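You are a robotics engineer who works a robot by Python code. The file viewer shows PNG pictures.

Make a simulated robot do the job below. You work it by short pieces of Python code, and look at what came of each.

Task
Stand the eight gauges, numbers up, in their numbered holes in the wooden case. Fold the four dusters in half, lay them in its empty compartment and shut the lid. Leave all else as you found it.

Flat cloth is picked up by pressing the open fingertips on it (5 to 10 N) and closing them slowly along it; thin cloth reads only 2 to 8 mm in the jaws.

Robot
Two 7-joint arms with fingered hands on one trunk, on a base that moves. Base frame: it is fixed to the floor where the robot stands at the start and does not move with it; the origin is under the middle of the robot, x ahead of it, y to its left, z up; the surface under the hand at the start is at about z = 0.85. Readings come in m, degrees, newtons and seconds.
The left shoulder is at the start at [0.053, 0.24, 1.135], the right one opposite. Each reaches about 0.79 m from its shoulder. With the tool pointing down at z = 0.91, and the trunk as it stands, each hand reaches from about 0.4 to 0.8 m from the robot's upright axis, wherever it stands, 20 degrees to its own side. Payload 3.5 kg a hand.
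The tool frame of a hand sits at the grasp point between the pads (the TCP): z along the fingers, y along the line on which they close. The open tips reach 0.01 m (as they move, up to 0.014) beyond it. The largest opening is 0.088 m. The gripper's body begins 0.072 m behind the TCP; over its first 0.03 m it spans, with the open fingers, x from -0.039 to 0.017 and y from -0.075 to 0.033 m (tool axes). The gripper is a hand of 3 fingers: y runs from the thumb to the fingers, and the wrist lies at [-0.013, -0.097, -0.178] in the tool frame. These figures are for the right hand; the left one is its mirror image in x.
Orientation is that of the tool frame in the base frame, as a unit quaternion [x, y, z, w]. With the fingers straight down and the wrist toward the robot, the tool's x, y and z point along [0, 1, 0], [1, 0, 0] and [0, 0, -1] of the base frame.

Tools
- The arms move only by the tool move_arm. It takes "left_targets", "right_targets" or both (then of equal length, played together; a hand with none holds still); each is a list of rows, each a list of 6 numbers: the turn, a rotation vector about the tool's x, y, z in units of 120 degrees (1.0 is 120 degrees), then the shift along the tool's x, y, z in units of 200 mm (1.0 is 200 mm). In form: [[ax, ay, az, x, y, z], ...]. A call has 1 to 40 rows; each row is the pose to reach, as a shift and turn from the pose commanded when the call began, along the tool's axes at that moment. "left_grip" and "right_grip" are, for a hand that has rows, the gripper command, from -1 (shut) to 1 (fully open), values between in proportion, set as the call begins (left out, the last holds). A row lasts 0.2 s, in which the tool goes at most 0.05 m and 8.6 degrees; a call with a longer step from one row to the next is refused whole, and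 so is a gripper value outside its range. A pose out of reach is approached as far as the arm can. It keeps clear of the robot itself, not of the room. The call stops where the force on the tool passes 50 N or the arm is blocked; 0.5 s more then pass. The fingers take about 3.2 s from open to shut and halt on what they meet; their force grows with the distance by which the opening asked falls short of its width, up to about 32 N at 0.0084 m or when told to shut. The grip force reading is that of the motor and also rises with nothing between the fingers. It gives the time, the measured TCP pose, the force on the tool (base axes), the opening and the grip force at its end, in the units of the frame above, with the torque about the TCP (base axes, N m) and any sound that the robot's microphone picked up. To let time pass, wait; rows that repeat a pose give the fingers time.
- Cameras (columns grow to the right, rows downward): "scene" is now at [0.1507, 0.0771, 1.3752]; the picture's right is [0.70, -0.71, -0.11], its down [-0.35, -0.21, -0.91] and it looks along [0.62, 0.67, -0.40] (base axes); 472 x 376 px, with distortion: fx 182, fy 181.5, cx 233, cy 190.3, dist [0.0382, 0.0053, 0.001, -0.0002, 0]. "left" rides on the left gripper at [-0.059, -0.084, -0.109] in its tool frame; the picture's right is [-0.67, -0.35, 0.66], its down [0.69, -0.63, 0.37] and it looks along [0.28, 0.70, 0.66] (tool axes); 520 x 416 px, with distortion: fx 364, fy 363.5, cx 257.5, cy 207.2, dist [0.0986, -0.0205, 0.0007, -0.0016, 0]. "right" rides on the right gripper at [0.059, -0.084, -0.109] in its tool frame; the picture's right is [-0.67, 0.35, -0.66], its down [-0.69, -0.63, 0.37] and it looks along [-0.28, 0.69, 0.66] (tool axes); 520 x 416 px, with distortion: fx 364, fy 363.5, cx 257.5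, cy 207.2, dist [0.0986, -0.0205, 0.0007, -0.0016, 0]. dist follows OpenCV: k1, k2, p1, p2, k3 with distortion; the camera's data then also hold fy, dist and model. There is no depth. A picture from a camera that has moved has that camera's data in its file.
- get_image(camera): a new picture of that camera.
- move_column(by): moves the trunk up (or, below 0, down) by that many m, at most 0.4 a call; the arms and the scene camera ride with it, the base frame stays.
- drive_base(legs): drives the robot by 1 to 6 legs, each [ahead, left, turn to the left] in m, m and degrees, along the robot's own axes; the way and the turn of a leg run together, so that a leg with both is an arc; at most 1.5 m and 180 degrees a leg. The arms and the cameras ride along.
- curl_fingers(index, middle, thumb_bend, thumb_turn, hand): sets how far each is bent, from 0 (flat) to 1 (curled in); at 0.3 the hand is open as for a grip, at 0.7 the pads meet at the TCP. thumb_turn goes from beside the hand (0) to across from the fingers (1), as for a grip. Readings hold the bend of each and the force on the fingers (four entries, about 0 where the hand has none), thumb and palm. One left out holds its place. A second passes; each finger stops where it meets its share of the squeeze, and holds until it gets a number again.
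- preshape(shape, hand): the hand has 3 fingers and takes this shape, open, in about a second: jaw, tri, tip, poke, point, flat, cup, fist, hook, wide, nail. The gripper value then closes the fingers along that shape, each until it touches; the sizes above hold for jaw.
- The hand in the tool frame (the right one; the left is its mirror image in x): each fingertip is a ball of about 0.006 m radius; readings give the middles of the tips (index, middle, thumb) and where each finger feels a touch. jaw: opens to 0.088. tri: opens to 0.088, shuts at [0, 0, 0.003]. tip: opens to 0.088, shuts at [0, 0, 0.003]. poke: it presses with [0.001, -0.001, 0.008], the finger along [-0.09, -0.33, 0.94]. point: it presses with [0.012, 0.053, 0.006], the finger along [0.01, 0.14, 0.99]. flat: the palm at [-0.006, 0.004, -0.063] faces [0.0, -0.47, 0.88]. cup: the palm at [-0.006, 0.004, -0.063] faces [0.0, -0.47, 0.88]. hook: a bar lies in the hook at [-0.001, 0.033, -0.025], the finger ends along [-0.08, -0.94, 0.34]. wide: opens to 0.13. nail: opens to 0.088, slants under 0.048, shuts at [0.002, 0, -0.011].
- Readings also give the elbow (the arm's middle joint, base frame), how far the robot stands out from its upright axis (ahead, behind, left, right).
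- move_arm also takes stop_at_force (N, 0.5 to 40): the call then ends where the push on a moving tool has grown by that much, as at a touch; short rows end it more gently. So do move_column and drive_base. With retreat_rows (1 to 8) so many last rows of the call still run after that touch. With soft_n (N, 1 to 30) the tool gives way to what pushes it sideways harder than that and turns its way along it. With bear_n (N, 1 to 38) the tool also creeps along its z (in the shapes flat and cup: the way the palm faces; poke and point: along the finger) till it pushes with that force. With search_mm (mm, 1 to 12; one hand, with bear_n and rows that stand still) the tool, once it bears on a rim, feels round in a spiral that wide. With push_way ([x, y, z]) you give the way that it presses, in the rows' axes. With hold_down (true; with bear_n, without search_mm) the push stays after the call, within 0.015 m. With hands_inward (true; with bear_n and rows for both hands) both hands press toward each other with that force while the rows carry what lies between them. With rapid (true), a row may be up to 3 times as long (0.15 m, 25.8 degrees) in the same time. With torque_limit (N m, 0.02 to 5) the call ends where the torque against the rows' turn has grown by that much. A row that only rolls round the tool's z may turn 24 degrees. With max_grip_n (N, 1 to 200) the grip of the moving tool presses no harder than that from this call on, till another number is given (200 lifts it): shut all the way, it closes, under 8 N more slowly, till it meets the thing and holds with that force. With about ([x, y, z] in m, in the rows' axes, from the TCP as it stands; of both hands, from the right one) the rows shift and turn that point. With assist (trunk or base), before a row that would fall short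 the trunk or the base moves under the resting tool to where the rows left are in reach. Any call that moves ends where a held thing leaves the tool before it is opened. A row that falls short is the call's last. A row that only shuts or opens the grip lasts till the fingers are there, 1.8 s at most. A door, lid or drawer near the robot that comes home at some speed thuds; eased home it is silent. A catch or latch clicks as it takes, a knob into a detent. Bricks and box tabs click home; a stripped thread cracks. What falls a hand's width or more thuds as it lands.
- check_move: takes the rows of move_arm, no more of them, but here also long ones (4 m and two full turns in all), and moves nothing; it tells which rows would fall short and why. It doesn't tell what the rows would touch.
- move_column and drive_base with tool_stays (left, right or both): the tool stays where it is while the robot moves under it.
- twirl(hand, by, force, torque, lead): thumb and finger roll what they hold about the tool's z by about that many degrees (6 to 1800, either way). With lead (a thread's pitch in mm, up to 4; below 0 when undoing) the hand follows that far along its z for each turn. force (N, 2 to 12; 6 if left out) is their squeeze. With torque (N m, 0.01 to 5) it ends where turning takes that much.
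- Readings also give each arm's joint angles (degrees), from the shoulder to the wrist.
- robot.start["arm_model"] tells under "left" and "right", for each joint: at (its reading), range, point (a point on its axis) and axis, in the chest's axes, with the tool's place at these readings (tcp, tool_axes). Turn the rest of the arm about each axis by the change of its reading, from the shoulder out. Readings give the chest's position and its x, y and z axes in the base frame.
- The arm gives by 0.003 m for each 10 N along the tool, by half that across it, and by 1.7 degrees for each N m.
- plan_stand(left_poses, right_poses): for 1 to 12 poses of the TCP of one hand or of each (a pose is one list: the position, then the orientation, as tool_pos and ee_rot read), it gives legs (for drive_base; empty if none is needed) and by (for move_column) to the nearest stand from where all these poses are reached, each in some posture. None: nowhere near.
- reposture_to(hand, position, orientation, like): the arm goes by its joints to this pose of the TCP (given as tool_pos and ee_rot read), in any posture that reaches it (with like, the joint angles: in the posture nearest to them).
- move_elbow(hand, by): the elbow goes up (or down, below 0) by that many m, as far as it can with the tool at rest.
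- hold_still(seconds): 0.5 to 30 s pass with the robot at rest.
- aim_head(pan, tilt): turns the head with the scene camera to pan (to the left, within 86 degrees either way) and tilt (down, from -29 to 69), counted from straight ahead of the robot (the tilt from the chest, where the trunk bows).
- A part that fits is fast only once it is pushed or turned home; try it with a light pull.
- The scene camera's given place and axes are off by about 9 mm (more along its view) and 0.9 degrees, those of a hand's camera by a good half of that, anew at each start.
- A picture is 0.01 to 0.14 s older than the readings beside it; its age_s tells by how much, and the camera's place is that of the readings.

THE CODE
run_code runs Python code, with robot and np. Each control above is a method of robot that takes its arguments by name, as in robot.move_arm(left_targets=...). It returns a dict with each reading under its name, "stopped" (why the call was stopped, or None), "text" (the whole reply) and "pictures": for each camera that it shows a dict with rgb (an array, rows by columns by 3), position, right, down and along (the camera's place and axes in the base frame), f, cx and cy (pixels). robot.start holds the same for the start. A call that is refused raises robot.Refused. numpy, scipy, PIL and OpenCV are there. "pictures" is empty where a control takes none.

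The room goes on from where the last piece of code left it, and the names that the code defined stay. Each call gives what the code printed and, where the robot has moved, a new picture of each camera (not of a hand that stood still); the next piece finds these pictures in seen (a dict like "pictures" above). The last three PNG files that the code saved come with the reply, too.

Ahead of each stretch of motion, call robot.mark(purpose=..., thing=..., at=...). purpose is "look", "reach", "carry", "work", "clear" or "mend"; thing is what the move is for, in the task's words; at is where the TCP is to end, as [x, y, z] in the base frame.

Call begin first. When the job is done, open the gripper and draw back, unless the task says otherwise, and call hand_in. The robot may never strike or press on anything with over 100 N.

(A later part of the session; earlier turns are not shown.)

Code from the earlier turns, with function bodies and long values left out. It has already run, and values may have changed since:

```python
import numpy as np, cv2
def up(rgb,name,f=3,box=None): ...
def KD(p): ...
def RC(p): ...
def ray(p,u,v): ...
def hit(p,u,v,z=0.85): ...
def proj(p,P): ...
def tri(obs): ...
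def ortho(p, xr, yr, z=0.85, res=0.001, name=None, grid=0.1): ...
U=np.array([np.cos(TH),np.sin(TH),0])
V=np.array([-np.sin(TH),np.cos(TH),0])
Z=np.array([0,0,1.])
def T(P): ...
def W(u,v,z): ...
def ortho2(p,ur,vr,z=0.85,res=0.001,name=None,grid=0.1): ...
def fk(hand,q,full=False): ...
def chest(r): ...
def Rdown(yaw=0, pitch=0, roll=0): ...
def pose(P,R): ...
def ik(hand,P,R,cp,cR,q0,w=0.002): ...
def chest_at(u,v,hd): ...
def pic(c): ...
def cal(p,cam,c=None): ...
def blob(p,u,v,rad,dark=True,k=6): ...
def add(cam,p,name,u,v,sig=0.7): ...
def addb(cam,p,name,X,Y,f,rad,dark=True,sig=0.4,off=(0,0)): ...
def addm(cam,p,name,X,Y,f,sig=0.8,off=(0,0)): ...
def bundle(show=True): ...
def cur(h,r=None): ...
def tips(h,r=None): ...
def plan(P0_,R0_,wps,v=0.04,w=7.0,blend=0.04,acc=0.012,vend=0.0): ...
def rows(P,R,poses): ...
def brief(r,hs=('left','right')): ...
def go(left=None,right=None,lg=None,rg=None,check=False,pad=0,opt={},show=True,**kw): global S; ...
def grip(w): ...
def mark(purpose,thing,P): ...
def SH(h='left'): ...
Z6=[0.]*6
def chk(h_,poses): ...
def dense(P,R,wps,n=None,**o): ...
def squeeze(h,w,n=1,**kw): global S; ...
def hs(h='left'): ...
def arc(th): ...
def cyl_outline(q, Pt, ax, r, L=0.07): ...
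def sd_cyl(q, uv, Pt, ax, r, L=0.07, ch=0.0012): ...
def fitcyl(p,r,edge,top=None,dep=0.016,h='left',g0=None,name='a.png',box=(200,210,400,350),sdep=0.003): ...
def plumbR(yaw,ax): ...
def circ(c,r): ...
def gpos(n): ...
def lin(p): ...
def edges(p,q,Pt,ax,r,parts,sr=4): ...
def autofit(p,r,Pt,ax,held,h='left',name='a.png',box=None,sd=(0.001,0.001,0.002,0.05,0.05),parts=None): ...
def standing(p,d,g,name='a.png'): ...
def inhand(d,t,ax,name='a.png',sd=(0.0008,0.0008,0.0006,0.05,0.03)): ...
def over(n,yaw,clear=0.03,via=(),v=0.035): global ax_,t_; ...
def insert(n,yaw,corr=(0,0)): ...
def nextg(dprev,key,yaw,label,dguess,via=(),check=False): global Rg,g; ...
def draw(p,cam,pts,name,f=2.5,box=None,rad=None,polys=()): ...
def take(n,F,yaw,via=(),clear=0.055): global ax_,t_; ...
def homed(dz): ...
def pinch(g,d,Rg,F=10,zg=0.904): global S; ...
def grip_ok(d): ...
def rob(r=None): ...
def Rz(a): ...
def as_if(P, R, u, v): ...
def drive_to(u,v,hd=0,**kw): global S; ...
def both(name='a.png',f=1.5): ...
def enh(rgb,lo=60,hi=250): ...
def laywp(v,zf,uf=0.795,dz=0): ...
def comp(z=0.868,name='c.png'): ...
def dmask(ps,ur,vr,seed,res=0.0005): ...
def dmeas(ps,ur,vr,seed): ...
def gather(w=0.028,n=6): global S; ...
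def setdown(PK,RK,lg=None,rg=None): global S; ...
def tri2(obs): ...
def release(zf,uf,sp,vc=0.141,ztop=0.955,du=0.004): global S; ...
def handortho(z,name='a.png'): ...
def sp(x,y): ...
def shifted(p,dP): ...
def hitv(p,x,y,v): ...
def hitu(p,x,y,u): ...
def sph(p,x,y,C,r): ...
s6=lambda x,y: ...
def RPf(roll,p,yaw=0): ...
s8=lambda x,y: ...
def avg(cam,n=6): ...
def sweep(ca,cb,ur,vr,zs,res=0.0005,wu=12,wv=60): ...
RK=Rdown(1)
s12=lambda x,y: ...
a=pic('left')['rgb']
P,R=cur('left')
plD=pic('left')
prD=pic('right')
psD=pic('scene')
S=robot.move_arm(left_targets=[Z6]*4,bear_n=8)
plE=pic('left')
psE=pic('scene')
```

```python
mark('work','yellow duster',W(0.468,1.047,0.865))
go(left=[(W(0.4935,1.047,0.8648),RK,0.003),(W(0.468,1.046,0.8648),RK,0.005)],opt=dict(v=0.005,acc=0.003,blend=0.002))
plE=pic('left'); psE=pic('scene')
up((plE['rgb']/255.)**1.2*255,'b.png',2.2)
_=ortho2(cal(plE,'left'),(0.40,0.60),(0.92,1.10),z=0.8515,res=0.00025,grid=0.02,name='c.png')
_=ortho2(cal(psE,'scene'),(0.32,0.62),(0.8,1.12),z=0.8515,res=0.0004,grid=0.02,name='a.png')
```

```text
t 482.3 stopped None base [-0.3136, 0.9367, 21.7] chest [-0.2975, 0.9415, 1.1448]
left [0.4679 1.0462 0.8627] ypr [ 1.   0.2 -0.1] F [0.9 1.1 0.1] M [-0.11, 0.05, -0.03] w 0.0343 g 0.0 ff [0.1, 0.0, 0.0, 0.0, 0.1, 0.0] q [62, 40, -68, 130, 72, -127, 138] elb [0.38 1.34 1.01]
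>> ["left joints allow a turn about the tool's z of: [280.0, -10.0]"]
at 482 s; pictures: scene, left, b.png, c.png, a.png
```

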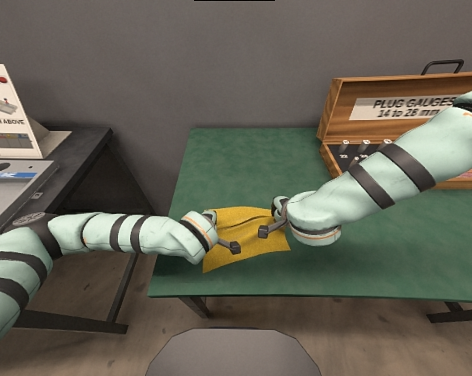

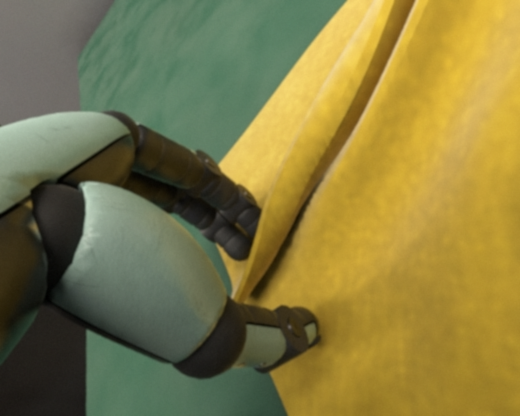

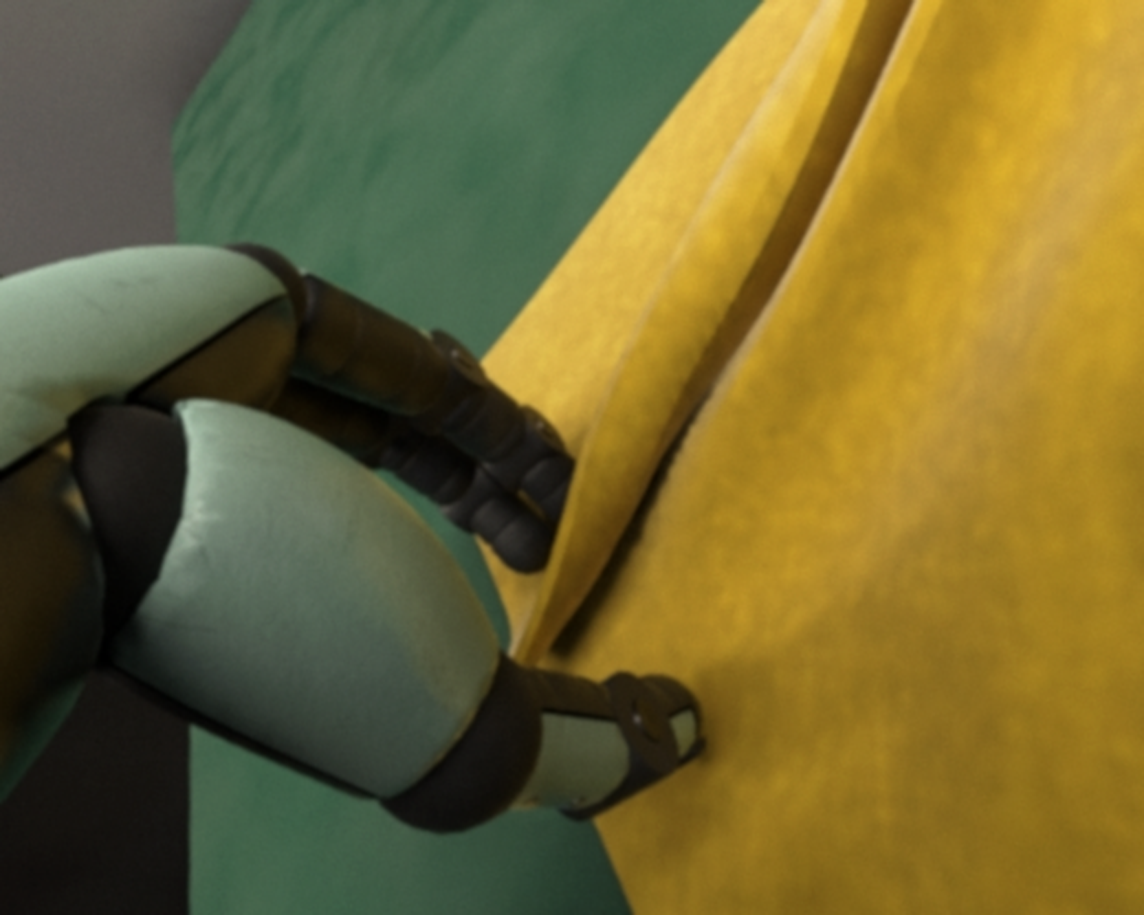

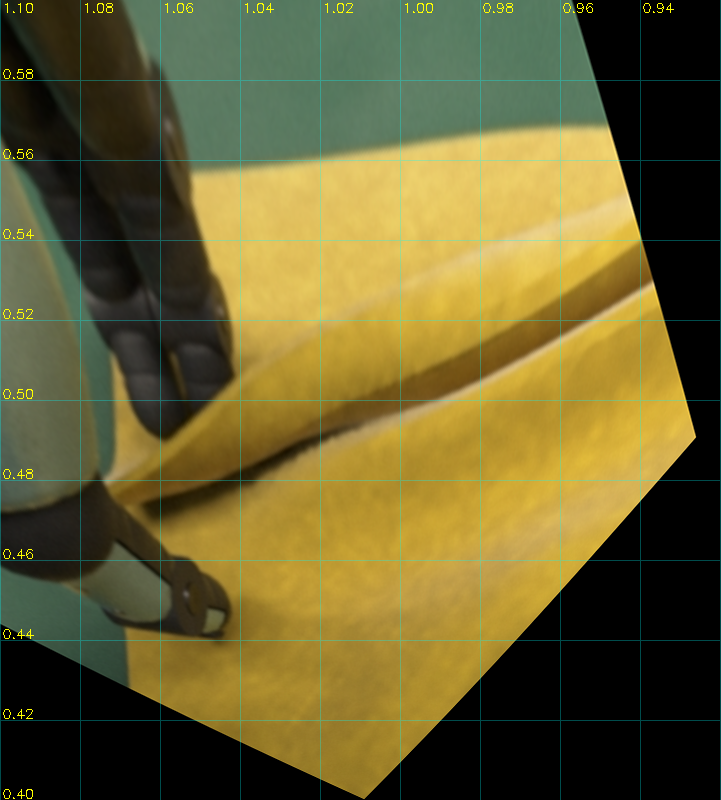

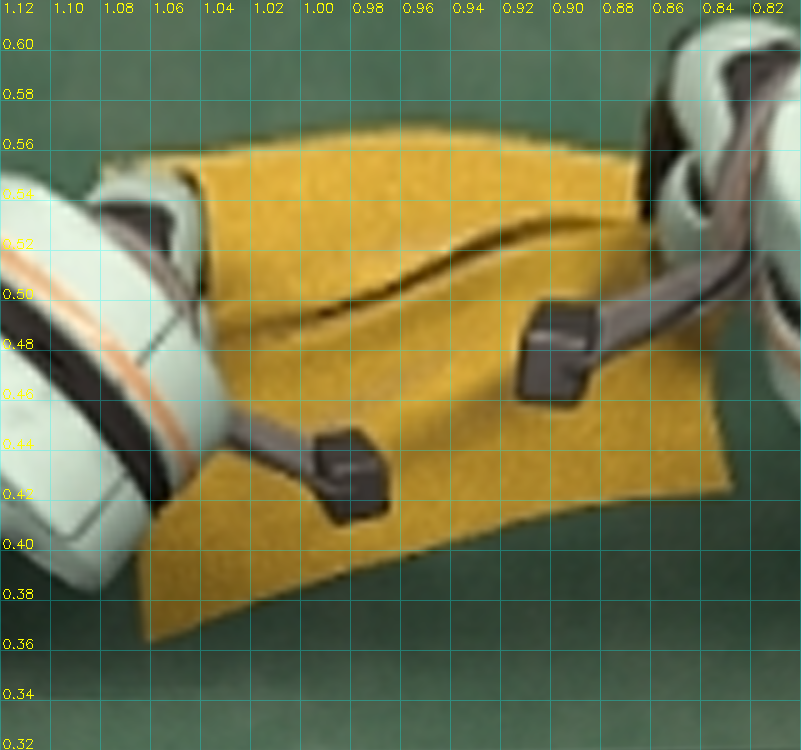

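```python
mark('mend','yellow duster',W(0.495,1.047,0.863))
go(left=[(W(0.470,1.046,0.888),RK,0.01),(W(0.428,1.046,0.888),None,0.014),(W(0.426,1.046,0.865),None,0.008),(W(0.45,1.046,0.8645),None,0.008),(W(0.497,1.046,0.8645),None,0.007)],opt=dict(v=0.014,acc=0.005,blend=0.01))
plE=pic('left'); psE=pic('scene')
up((plE['rgb']/255.)**1.2*255,'b.png',2.2)
_=ortho2(cal(plE,'left'),(0.40,0.60),(0.92,1.10),z=0.8515,res=0.00025,grid=0.02,name='c.png')
_=ortho2(cal(psE,'scene'),(0.32,0.62),(0.8,1.12),z=0.8515,res=0.0004,grid=0.02,name='a.png')
```

```text
t 486.8 stopped None base [-0.3136, 0.9367, 21.7] chest [-0.2976, 0.9415, 1.1448]
left [0.497  1.046  0.8647] ypr [ 1.  -0.2  0. ] F [-2.3  1.4  0.9] M [-0.21, -0.27, -0.08] w 0.0346 g 0.0 ff [0.1, 0.1, 0.0, 0.0, 0.1, 0.0] q [63, 40, -67, 125, 70, -120, 131] elb [0.39 1.34 1.03]
>> ["left joints allow a turn about the tool's z of: [330.0, -20.0]"]
at 487 s; pictures: scene, left, b.png, c.png, a.png
```

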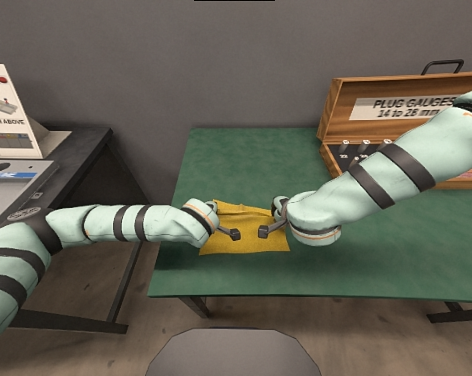

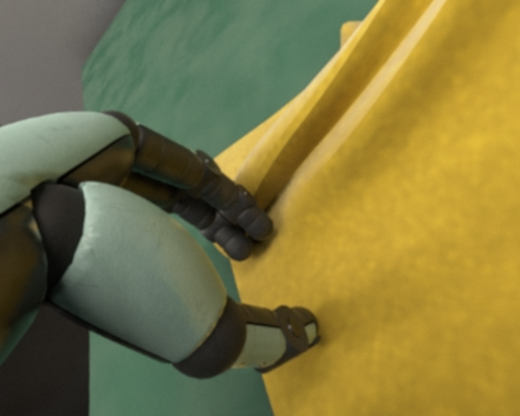

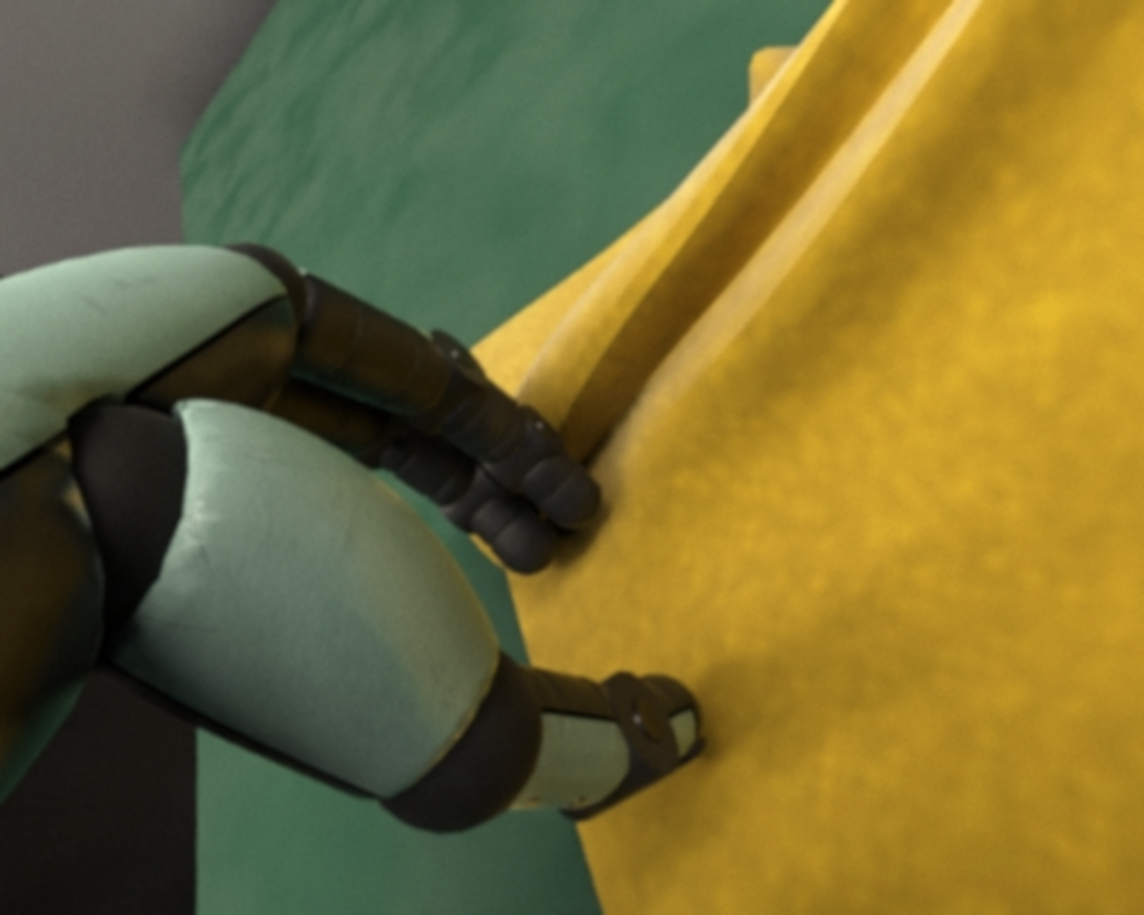

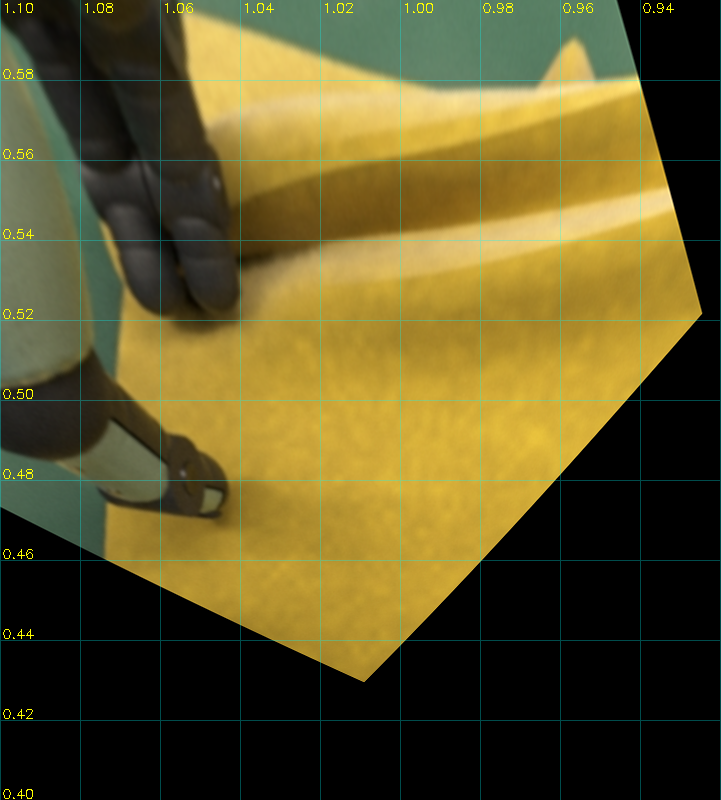

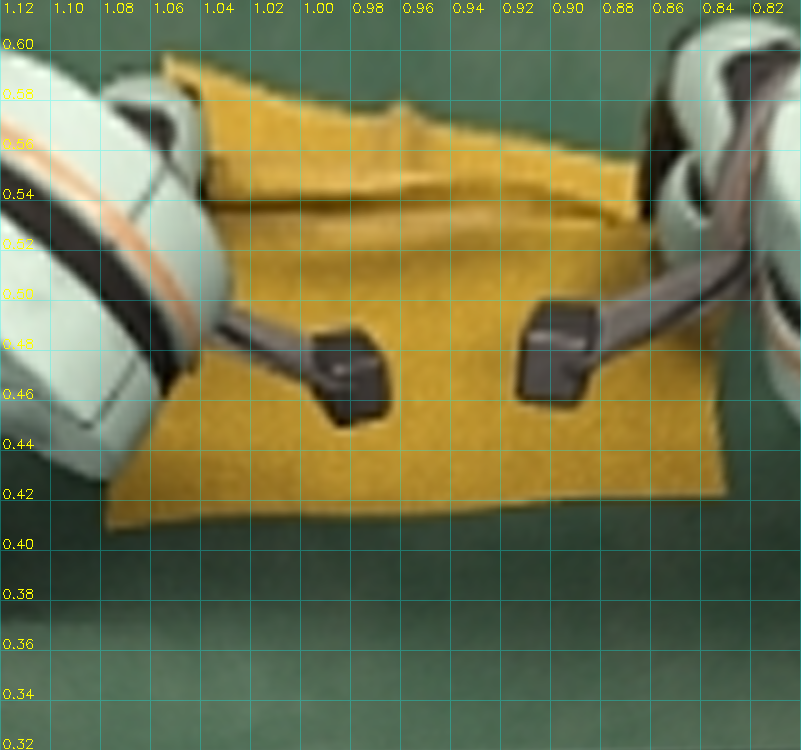

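```python
RP=Rdown(1,3)
go(left=[(W(0.497,1.046,0.8625),RP,0.003)],opt=dict(v=0.003,acc=0.003,w=2),show=False)
S=robot.move_arm(left_targets=[Z6]*3,bear_n=6); brief(S,['left'])
P,R=cur('left')
S=robot.move_arm(left_targets=rows(P,R,[(P+U*d+Z*d*0.05,R) for d in np.r_[np.linspace(0.00275,0.022,8),0.022]]),left_grip=grip(0.078),bear_n=6); brief(S)
print(S['left_fingertips'])
plE=pic('left'); psE=pic('scene')
up((plE['rgb']/255.)**1.2*255,'b.png',2.2)
_=ortho2(cal(plE,'left'),(0.44,0.66),(0.92,1.10),z=0.8515,res=0.00025,grid=0.02,name='c.png')
_=ortho2(cal(psE,'scene'),(0.36,0.66),(0.8,1.12),z=0.8515,res=0.0004,grid=0.02,name='a.png')
```

```text
t 488.2 stopped None base [-0.3136, 0.9367, 21.7] chest [-0.298, 0.9413, 1.1448]
left [0.4965 1.0462 0.8617] ypr [ 1.3 -2.8  1.4] F [-0.   1.   5.1] M [-0.23, 0.18, -0.11] w 0.0341 g 0.0 ff [0.0, 0.0, 0.1, 0.0, 0.1, 0.0] q [63, 40, -69, 126, 66, -122, 133] elb [0.38 1.34 1.02]
>> ["left joints allow a turn about the tool's z of: [330.0, -20.0]"]
t 490.5 stopped None base [-0.3137, 0.9366, 21.7] chest [-0.2986, 0.9409, 1.1447]
left [0.5184 1.0457 0.8611] ypr [ 1.3 -2.2  1.2] F [-4.6 -0.2  7.8] M [-0.1, 0.19, -0.01] w 0.0736 g 2.3 ff [0.0, 0.0, 0.1, 0.0, 0.2, 0.1] q [64, 40, -68, 121, 65, -117, 127] elb [0.39 1.34 1.02]
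right [0.4834 0.8676 0.9057] ypr [ 1.1  0.2 -0.3] F [ 0.9 -0.4 -1.8] M [0.09, 0.02, -0.14] w 0.0112 g 12.9 ff [0.0, 0.0, 0.0, 0.0, 0.1, 0.0] q [123, 48, -127, 135, -156, 69, -70] elb [0.39 0.66 1.3 ]
>> ["left joints allow a turn about the tool's z of: [320.0, -20.0]"]
[[-0.0045, 0.0365, 0.005], [0.0094, 0.0363, 0.0045], [0.0012, -0.0455, 0.0032]]
at 491 s; pictures: scene, left, b.png, c.png, a.png
```

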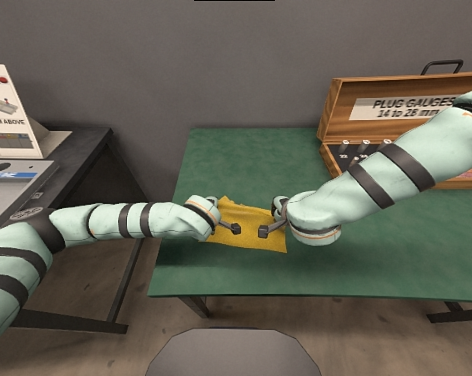

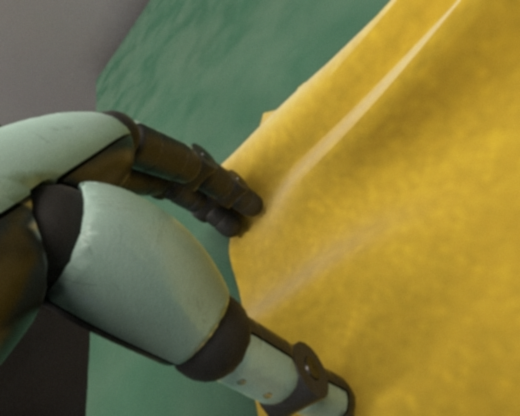

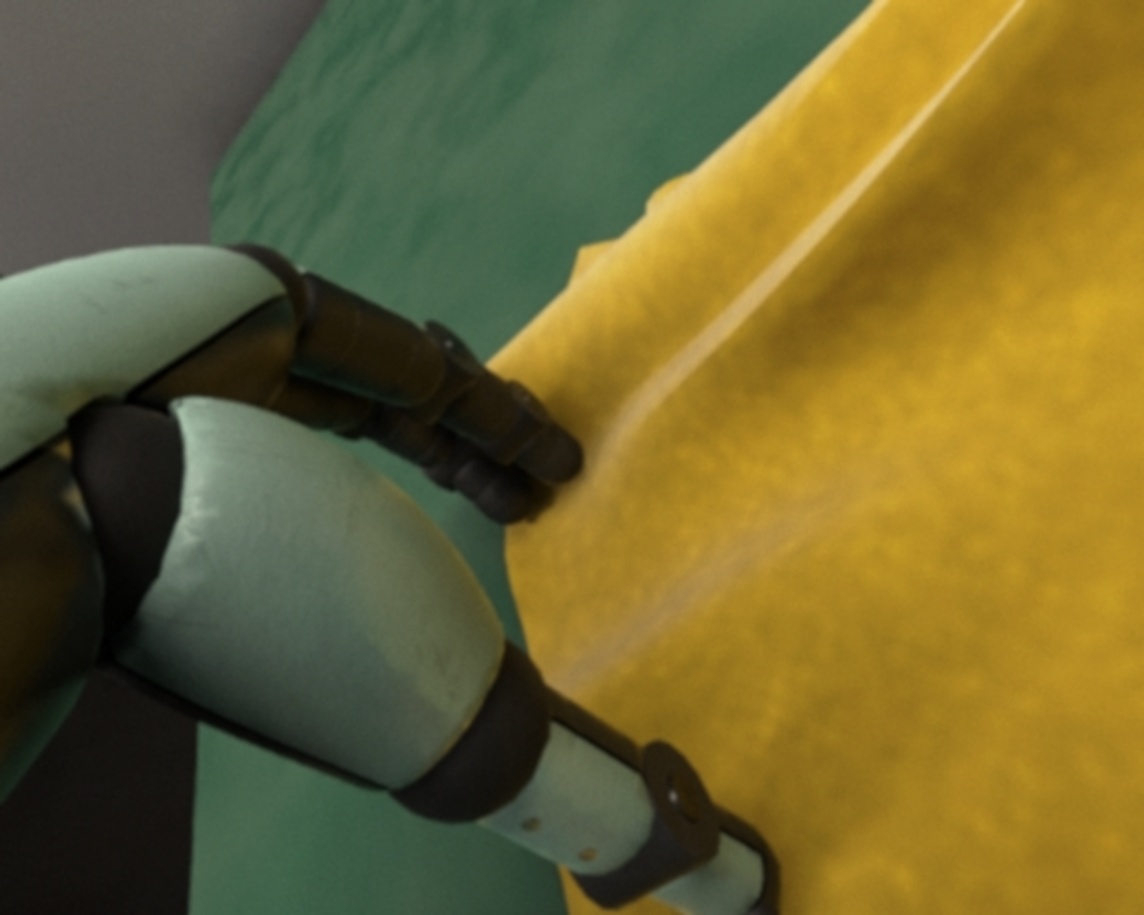

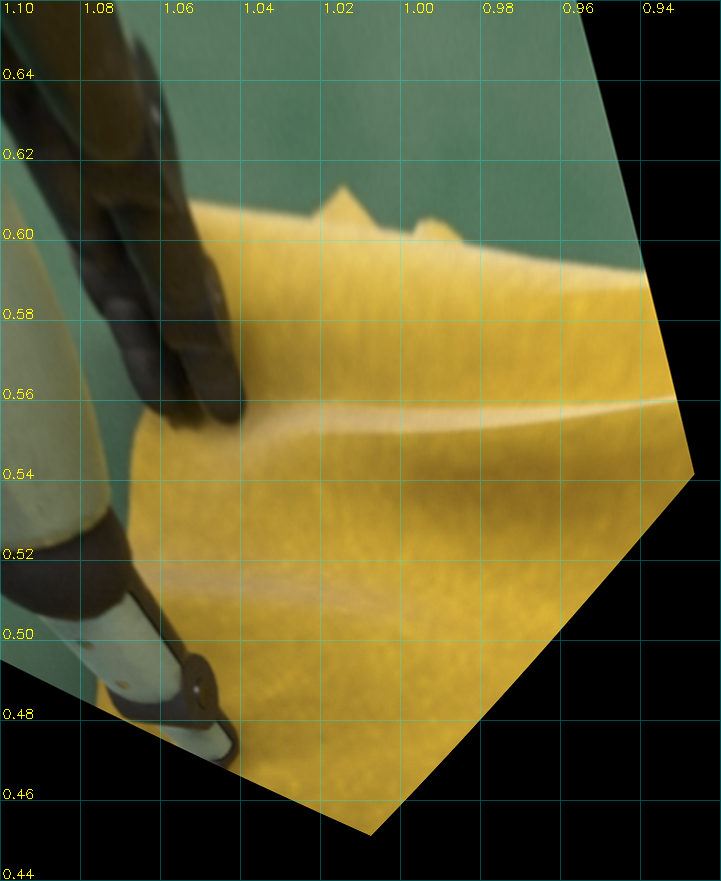

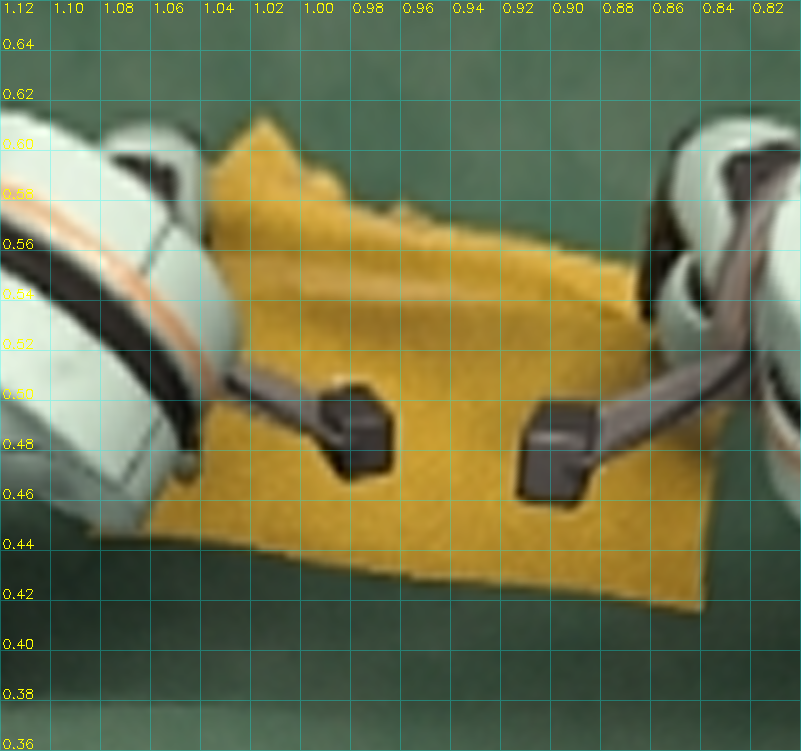

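```python
go(left=[(W(0.520,1.046,0.885),RK,0.008),(W(0.555,1.043,0.895),RK,0.012)],lg=grip(0.036),opt=dict(v=0.012,acc=0.004,blend=0.01),pad=2)
plE=pic('left'); psE=pic('scene'); prE=pic('right')
up((np.hstack([plE['rgb'],prE['rgb']])/255.)**1.2*255,'b.png',1.5)
_=ortho2(cal(plE,'left'),(0.46,0.66),(0.92,1.10),z=0.8515,res=0.00025,grid=0.02,name='c.png')
_=ortho2(cal(psE,'scene'),(0.36,0.66),(0.8,1.12),z=0.8515,res=0.0004,grid=0.02,name='a.png')
```

```text
t 492.1 stopped stopped in row 4 (left hand): the held thing left the tool; the commanded pose is now the measured one base [-0.3136, 0.9367, 21.7] chest [-0.2974, 0.9416, 1.1447]
left [0.5218 1.0453 0.8788] ypr [ 1.  -1.   0.2] F [-1.1  0.7 -1.5] M [0.01, -0.23, -0.35] w 0.0447 g 3.3 ff [0.1, 0.0, 0.0, 0.1, 0.0, 0.1] q [66, 41, -65, 122, 70, -118, 126] elb [0.39 1.34 1.04]
>> ["left joints allow a turn about the tool's z of: [320.0, -20.0]", 'stopped in row 4 (left hand): the held thing left the tool; the commanded pose is now the measured one']
at 492 s; pictures: scene, left, b.png, c.png, a.png
```

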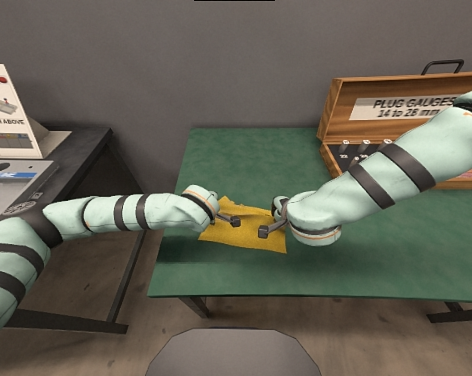

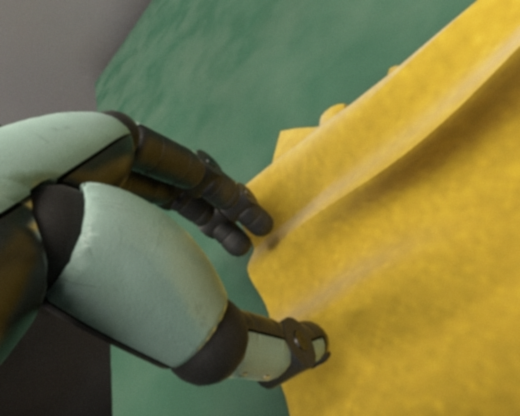

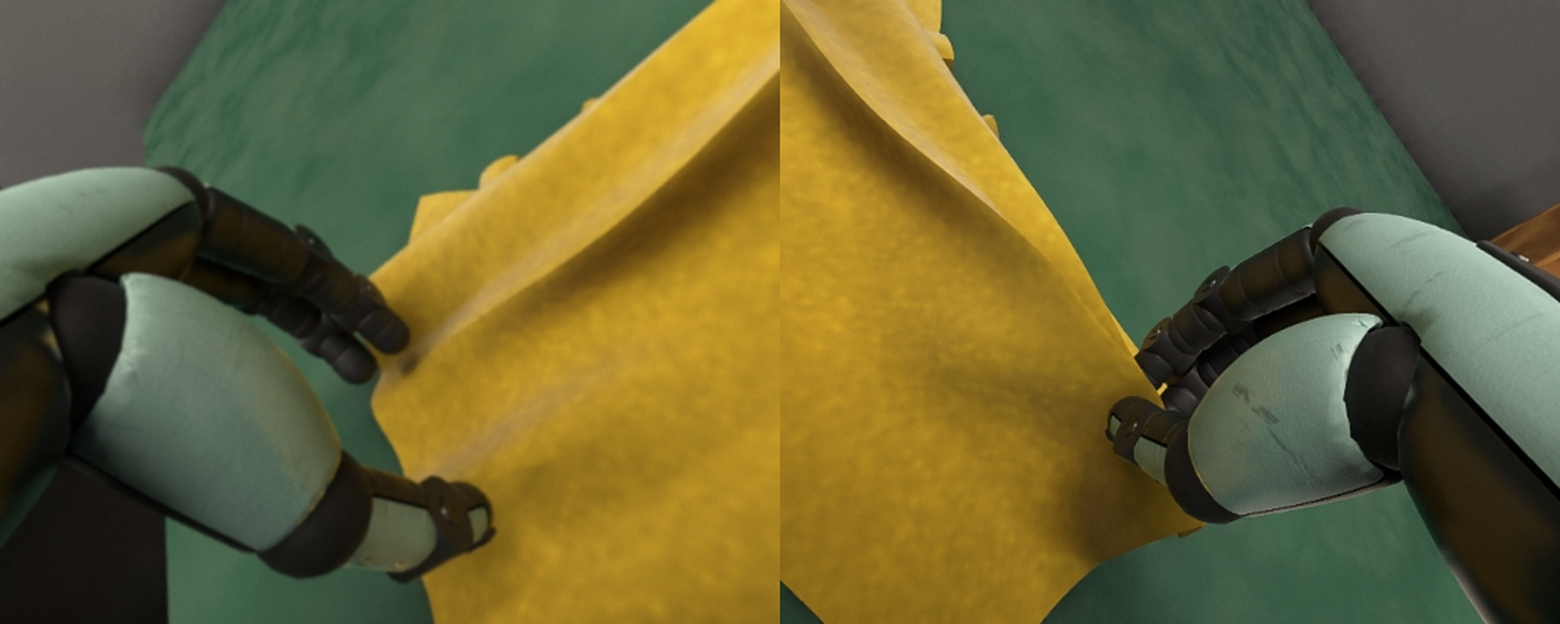

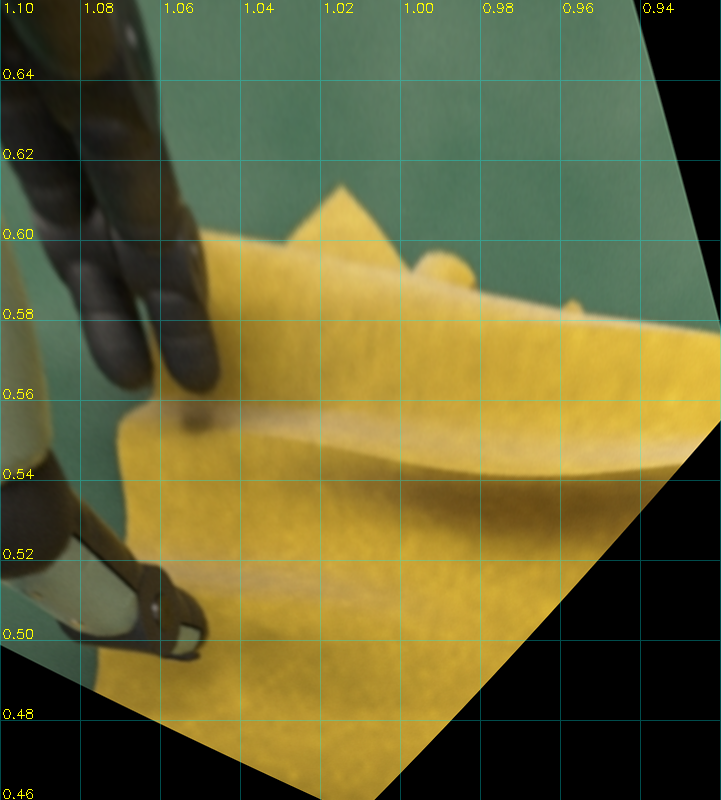

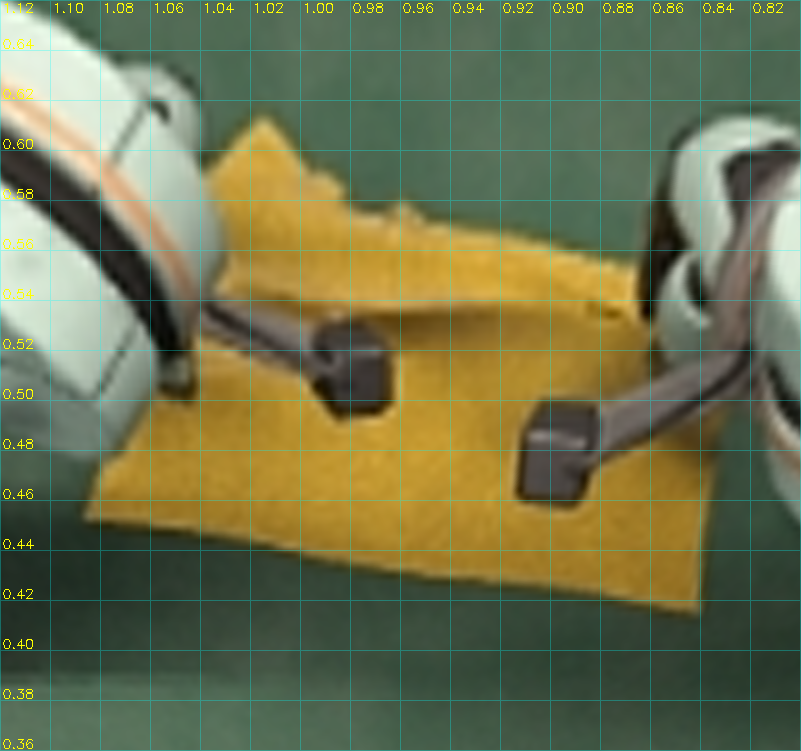

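```python
for P_ in (W(0.52,0.87,1.14),W(0.56,0.84,1.14),W(0.56,0.78,1.14),W(0.60,0.90,1.14)):
    for roll,p,yaw in ((-30,0,0),(-45,0,0),(-60,0,0),(-60,20,0),(-60,0,20),(-60,0,40),(-60,-15,0)):
        R_=RPf(roll,p,yaw)
        t=chk('right',plan(*cur('right'),[(P_,R_)])[1](12))
        print(np.round(T(P_),2),roll,p,yaw,t[:170])
```

```text
[0.52 0.87 1.14] -30 0 0 every row is in reach
[0.52 0.87 1.14] -45 0 0 every row is in reach
[0.52 0.87 1.14] -60 0 0 every row is in reach
[0.52 0.87 1.14] -60 20 0 every row is in reach
[0.52 0.87 1.14] -60 0 20 every row is in reach
[0.52 0.87 1.14] -60 0 40 every row is in reach
[0.52 0.87 1.14] -60 -15 0 every row is in reach
[0.56 0.84 1.14] -30 0 0 every row is in reach
[0.56 0.84 1.14] -45 0 0 every row is in reach
[0.56 0.84 1.14] -60 0 0 every row is in reach
[0.56 0.84 1.14] -60 20 0 every row is in reach
[0.56 0.84 1.14] -60 0 20 every row is in reach
[0.56 0.84 1.14] -60 0 40 every row is in reach
[0.56 0.84 1.14] -60 -15 0 every row is in reach
[0.56 0.78 1.14] -30 0 0 every row is in reach
[0.56 0.78 1.14] -45 0 0 every row is in reach
[0.56 0.78 1.14] -60 0 0 every row is in reach
[0.56 0.78 1.14] -60 20 0 every row is in reach
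[0.56 0.78 1.14] -60 0 20 every row is in reach
[0.56 0.78 1.14] -60 0 40 every row is in reach
[0.56 0.78 1.14] -60 -15 0 every row is in reach
[0.6  0.9  1.14] -30 0 0 every row is in reach
[0.6  0.9  1.14] -45 0 0 every row is in reach
[0.6  0.9  1.14] -60 0 0 every row is in reach
[0.6  0.9  1.14] -60 20 0 every row is in reach
[0.6  0.9  1.14] -60 0 20 every row is in reach
[0.6  0.9  1.14] -60 0 40 every row is in reach
[0.6  0.9  1.14] -60 -15 0 right hand would fall short: row 11, 12 (row 11: the arm would meet the robot's body; short by 0.005 m and 1.0 degrees; another posture of the arm reaches the last pose;
at 492 s; pictures: scene
```

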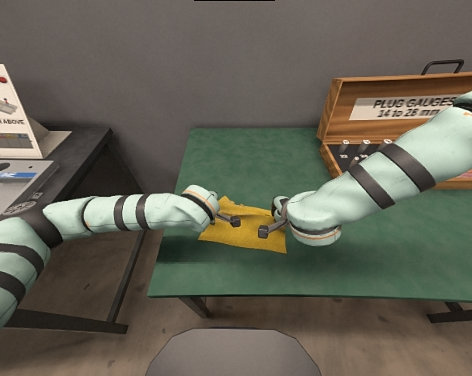

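```python
RH=RPf(-65,0)
wr=[(W(0.495,0.872,0.96),RPf(-33,0)),(W(0.51,0.885,1.045),RPf(-58,0)),(W(0.52,0.90,1.13),RH)]
wl=[(W(0.522,1.075,0.93),RPf(-12,0)),(W(0.52,1.10,0.98),RPf(-45,0)),(W(0.52,1.055,0.995),RPf(-60,0))]
o=dict(v=0.016,acc=0.004,w=4.5,blend=0.03)
go(left=wl,right=wr,opt=o,check=True)
pl_={h:plan(*cur(h),w_,**o) for h,w_ in(('left',wl),('right',wr))}; n=max(x[0] for x in pl_.values())
t=robot.check_move(**{h+'_targets':rows(*cur(h),x[1](n)) for h,x in pl_.items()})['text']
if t.startswith('every'):
    mark('mend','yellow duster',W(0.52,0.90,1.13))
    go(left=wl,right=wr,opt=o,lg=grip(0.06))
    plE=pic('left'); psE=pic('scene'); prE=pic('right')
    up((np.hstack([plE['rgb'],prE['rgb']])/255.)**0.8*255,'b.png',1.5); up((psE['rgb']/255.)**0.8*255,'a.png',6,(150,110,330,270))
```

```text
22 rows every row is in reach
left fingertips at the last pose, as now bent (base frame): [[0.106, 1.177, 0.997], [0.103, 1.185, 0.986], [0.056, 1.16, 0.993]]
right fingertips at the last pose, as now bent (base frame): [[0.152, 1.035, 1.126], [0.15, 1.028, 1.138], [0.139, 1.031, 1.13]]
t 497.6 stopped None base [-0.3136, 0.9367, 21.7] chest [-0.2988, 0.9427, 1.1451]
left [0.5193 1.0548 0.9944] ypr [ 10.9 -19.1 -58. ] F [-0.1  1.9  0.2] M [-0.03, 0.26, -0.25] w 0.0608 g 0.1 ff [0.0, 0.0, 0.0, 0.1, 0.1, 0.0] q [35, 56, -30, 131, 61, -51, 105] elb [0.27 1.45 1.  ]
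right [0.5193 0.8998 1.1302] ypr [ 12.4 -20.3 -63.2] F [1.3 1.8 1. ] M [-0.22, 0.17, -0.74] w 0.0112 g 12.6 ff [0.0, 0.0, 0.0, 0.1, 0.0, 0.1] q [158, 14, -128, 101, -113, 107, -150] elb [0.29 0.87 1.4 ]
>> ["left joints allow a turn about the tool's z of: [30.0, -120.0]", "right joints allow a turn about the tool's z of: [0.0, -20.0]"]
at 498 s; pictures: scene, right, left, b.png, a.png
```

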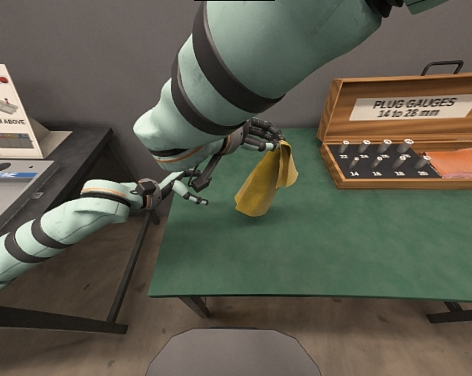

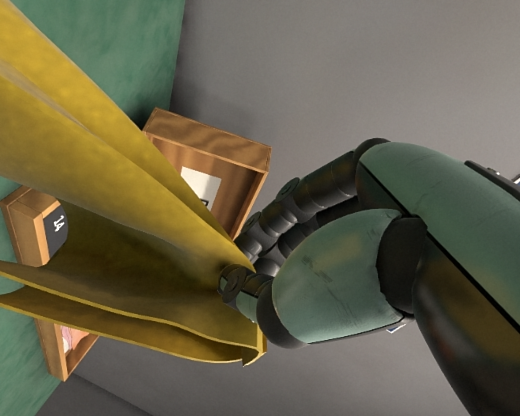

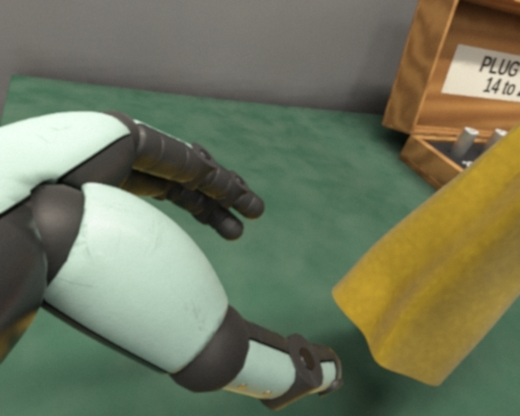

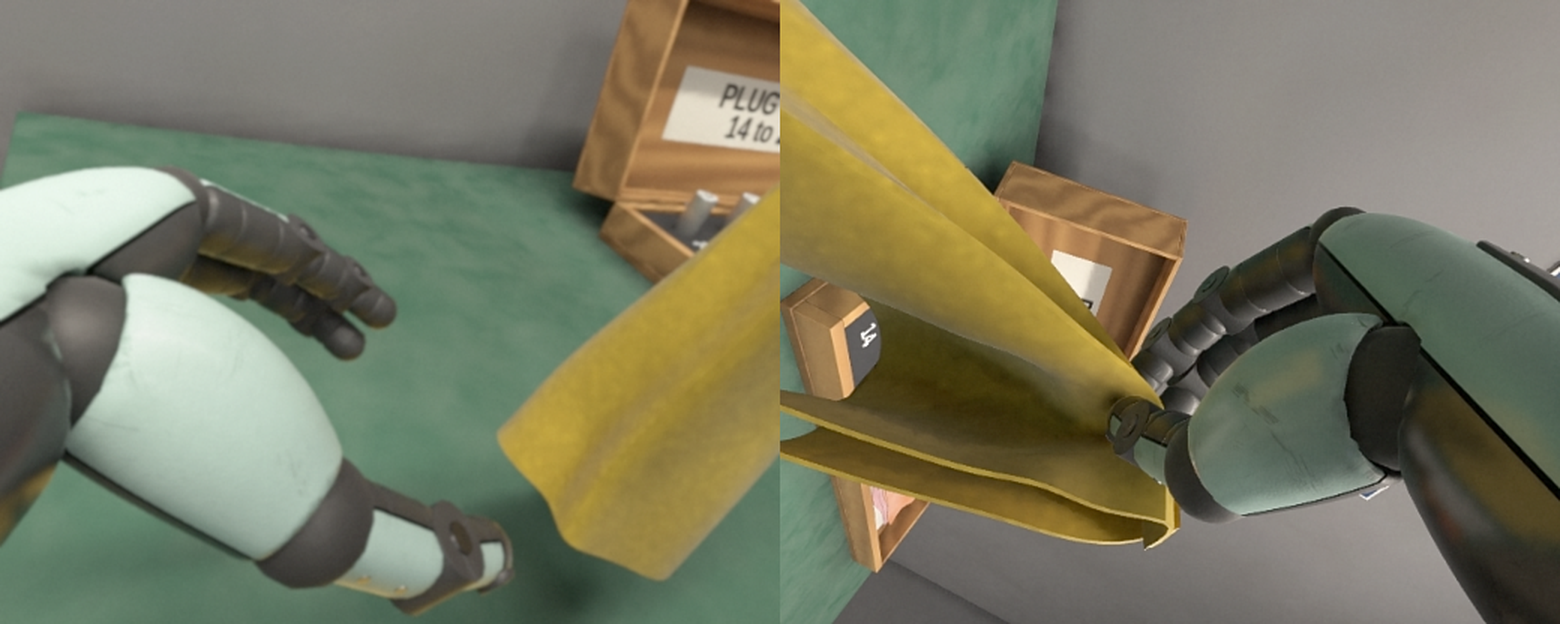

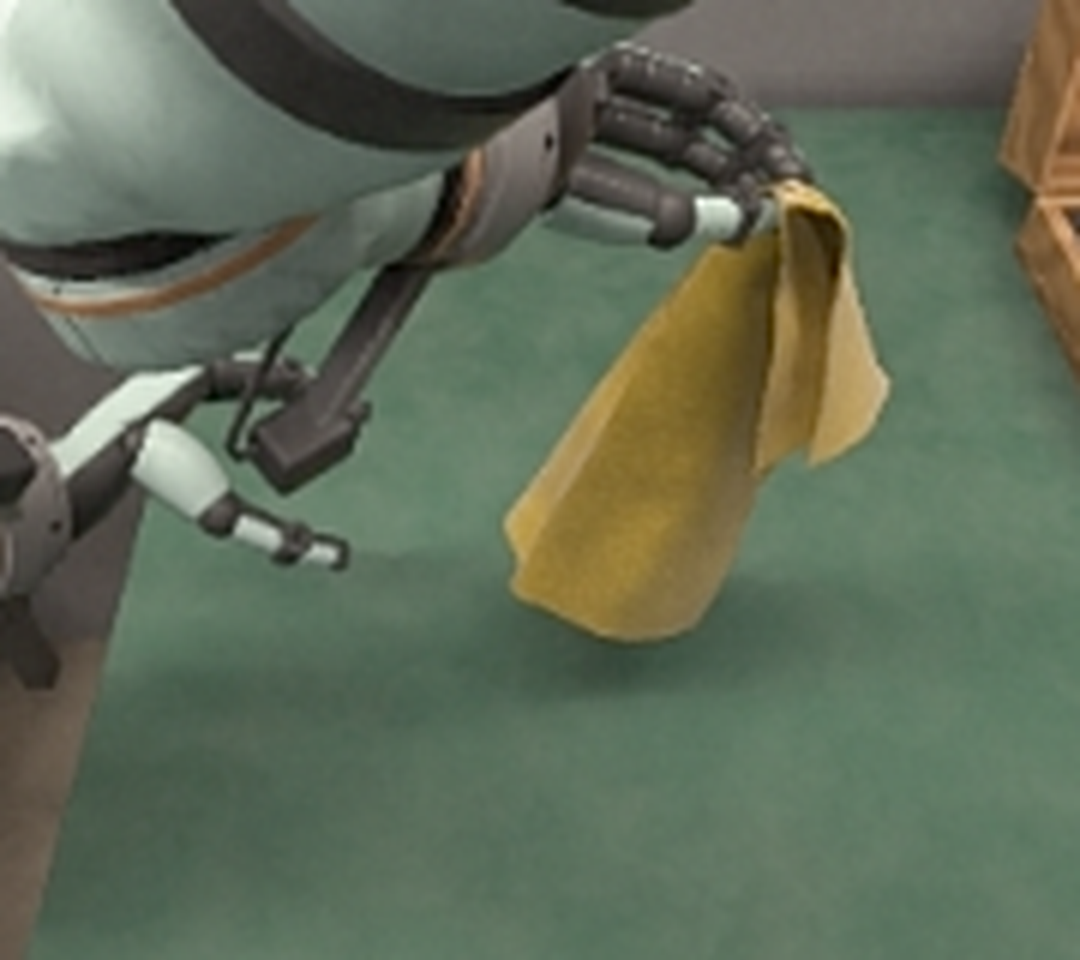

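```python
cl,cs,cr=cal(plE,'left'),cal(psE,'scene'),cal(prE,'right'); s6=lambda x,y:(150+x/6-.5,110+y/6-.5)
Pp=cur('right')[0]; E={}
for nm,a,b in(('rear',(333,292),(504,527)),('valley',(365,338),(518,566)),('front',(378,361),(510,590)),('side',(436,385),(610,641))):
    X,e=tri([(cl,*a),(cs,*s6(*b))]); E[nm]=X; print(nm,np.round(T(X),4),e,'dist',round(np.linalg.norm(X-Pp),3))
for nm,a,b in(('nearRcorner',(0,293),(760,474)),('farRcorner',(0,298),(810,466))):
    print(nm,sph(cs,*s6(*b),Pp,0.115))
up((plE['rgb']/255.)**0.7*255,'b.png',4,(280,130,520,400)); up((psE['rgb']/255.)**0.8*255,'a.png',14,(225,135,305,225))
```

```text
rear [0.5428 0.9851 0.9366] [array([0.5, 5.4]), array([ 0.1, -1.1])] dist 0.213
valley [0.5171 0.979  0.9347] [array([-0.1, -1.3]), array([-0.1,  0.2])] dist 0.211
front [0.5025 0.9826 0.9375] [array([-0. , -0.4]), array([-0. ,  0.1])] dist 0.21
side [0.4913 0.9365 0.9149] [array([0.1, 1.6]), array([ 0.1, -0.3])] dist 0.22
nearRcorner [[0.406, 0.921, 1.133], [0.504, 0.885, 1.017]]
farRcorner [[0.405, 0.91, 1.137], [0.505, 0.867, 1.021]]
at 498 s; pictures: b.png, a.png
```

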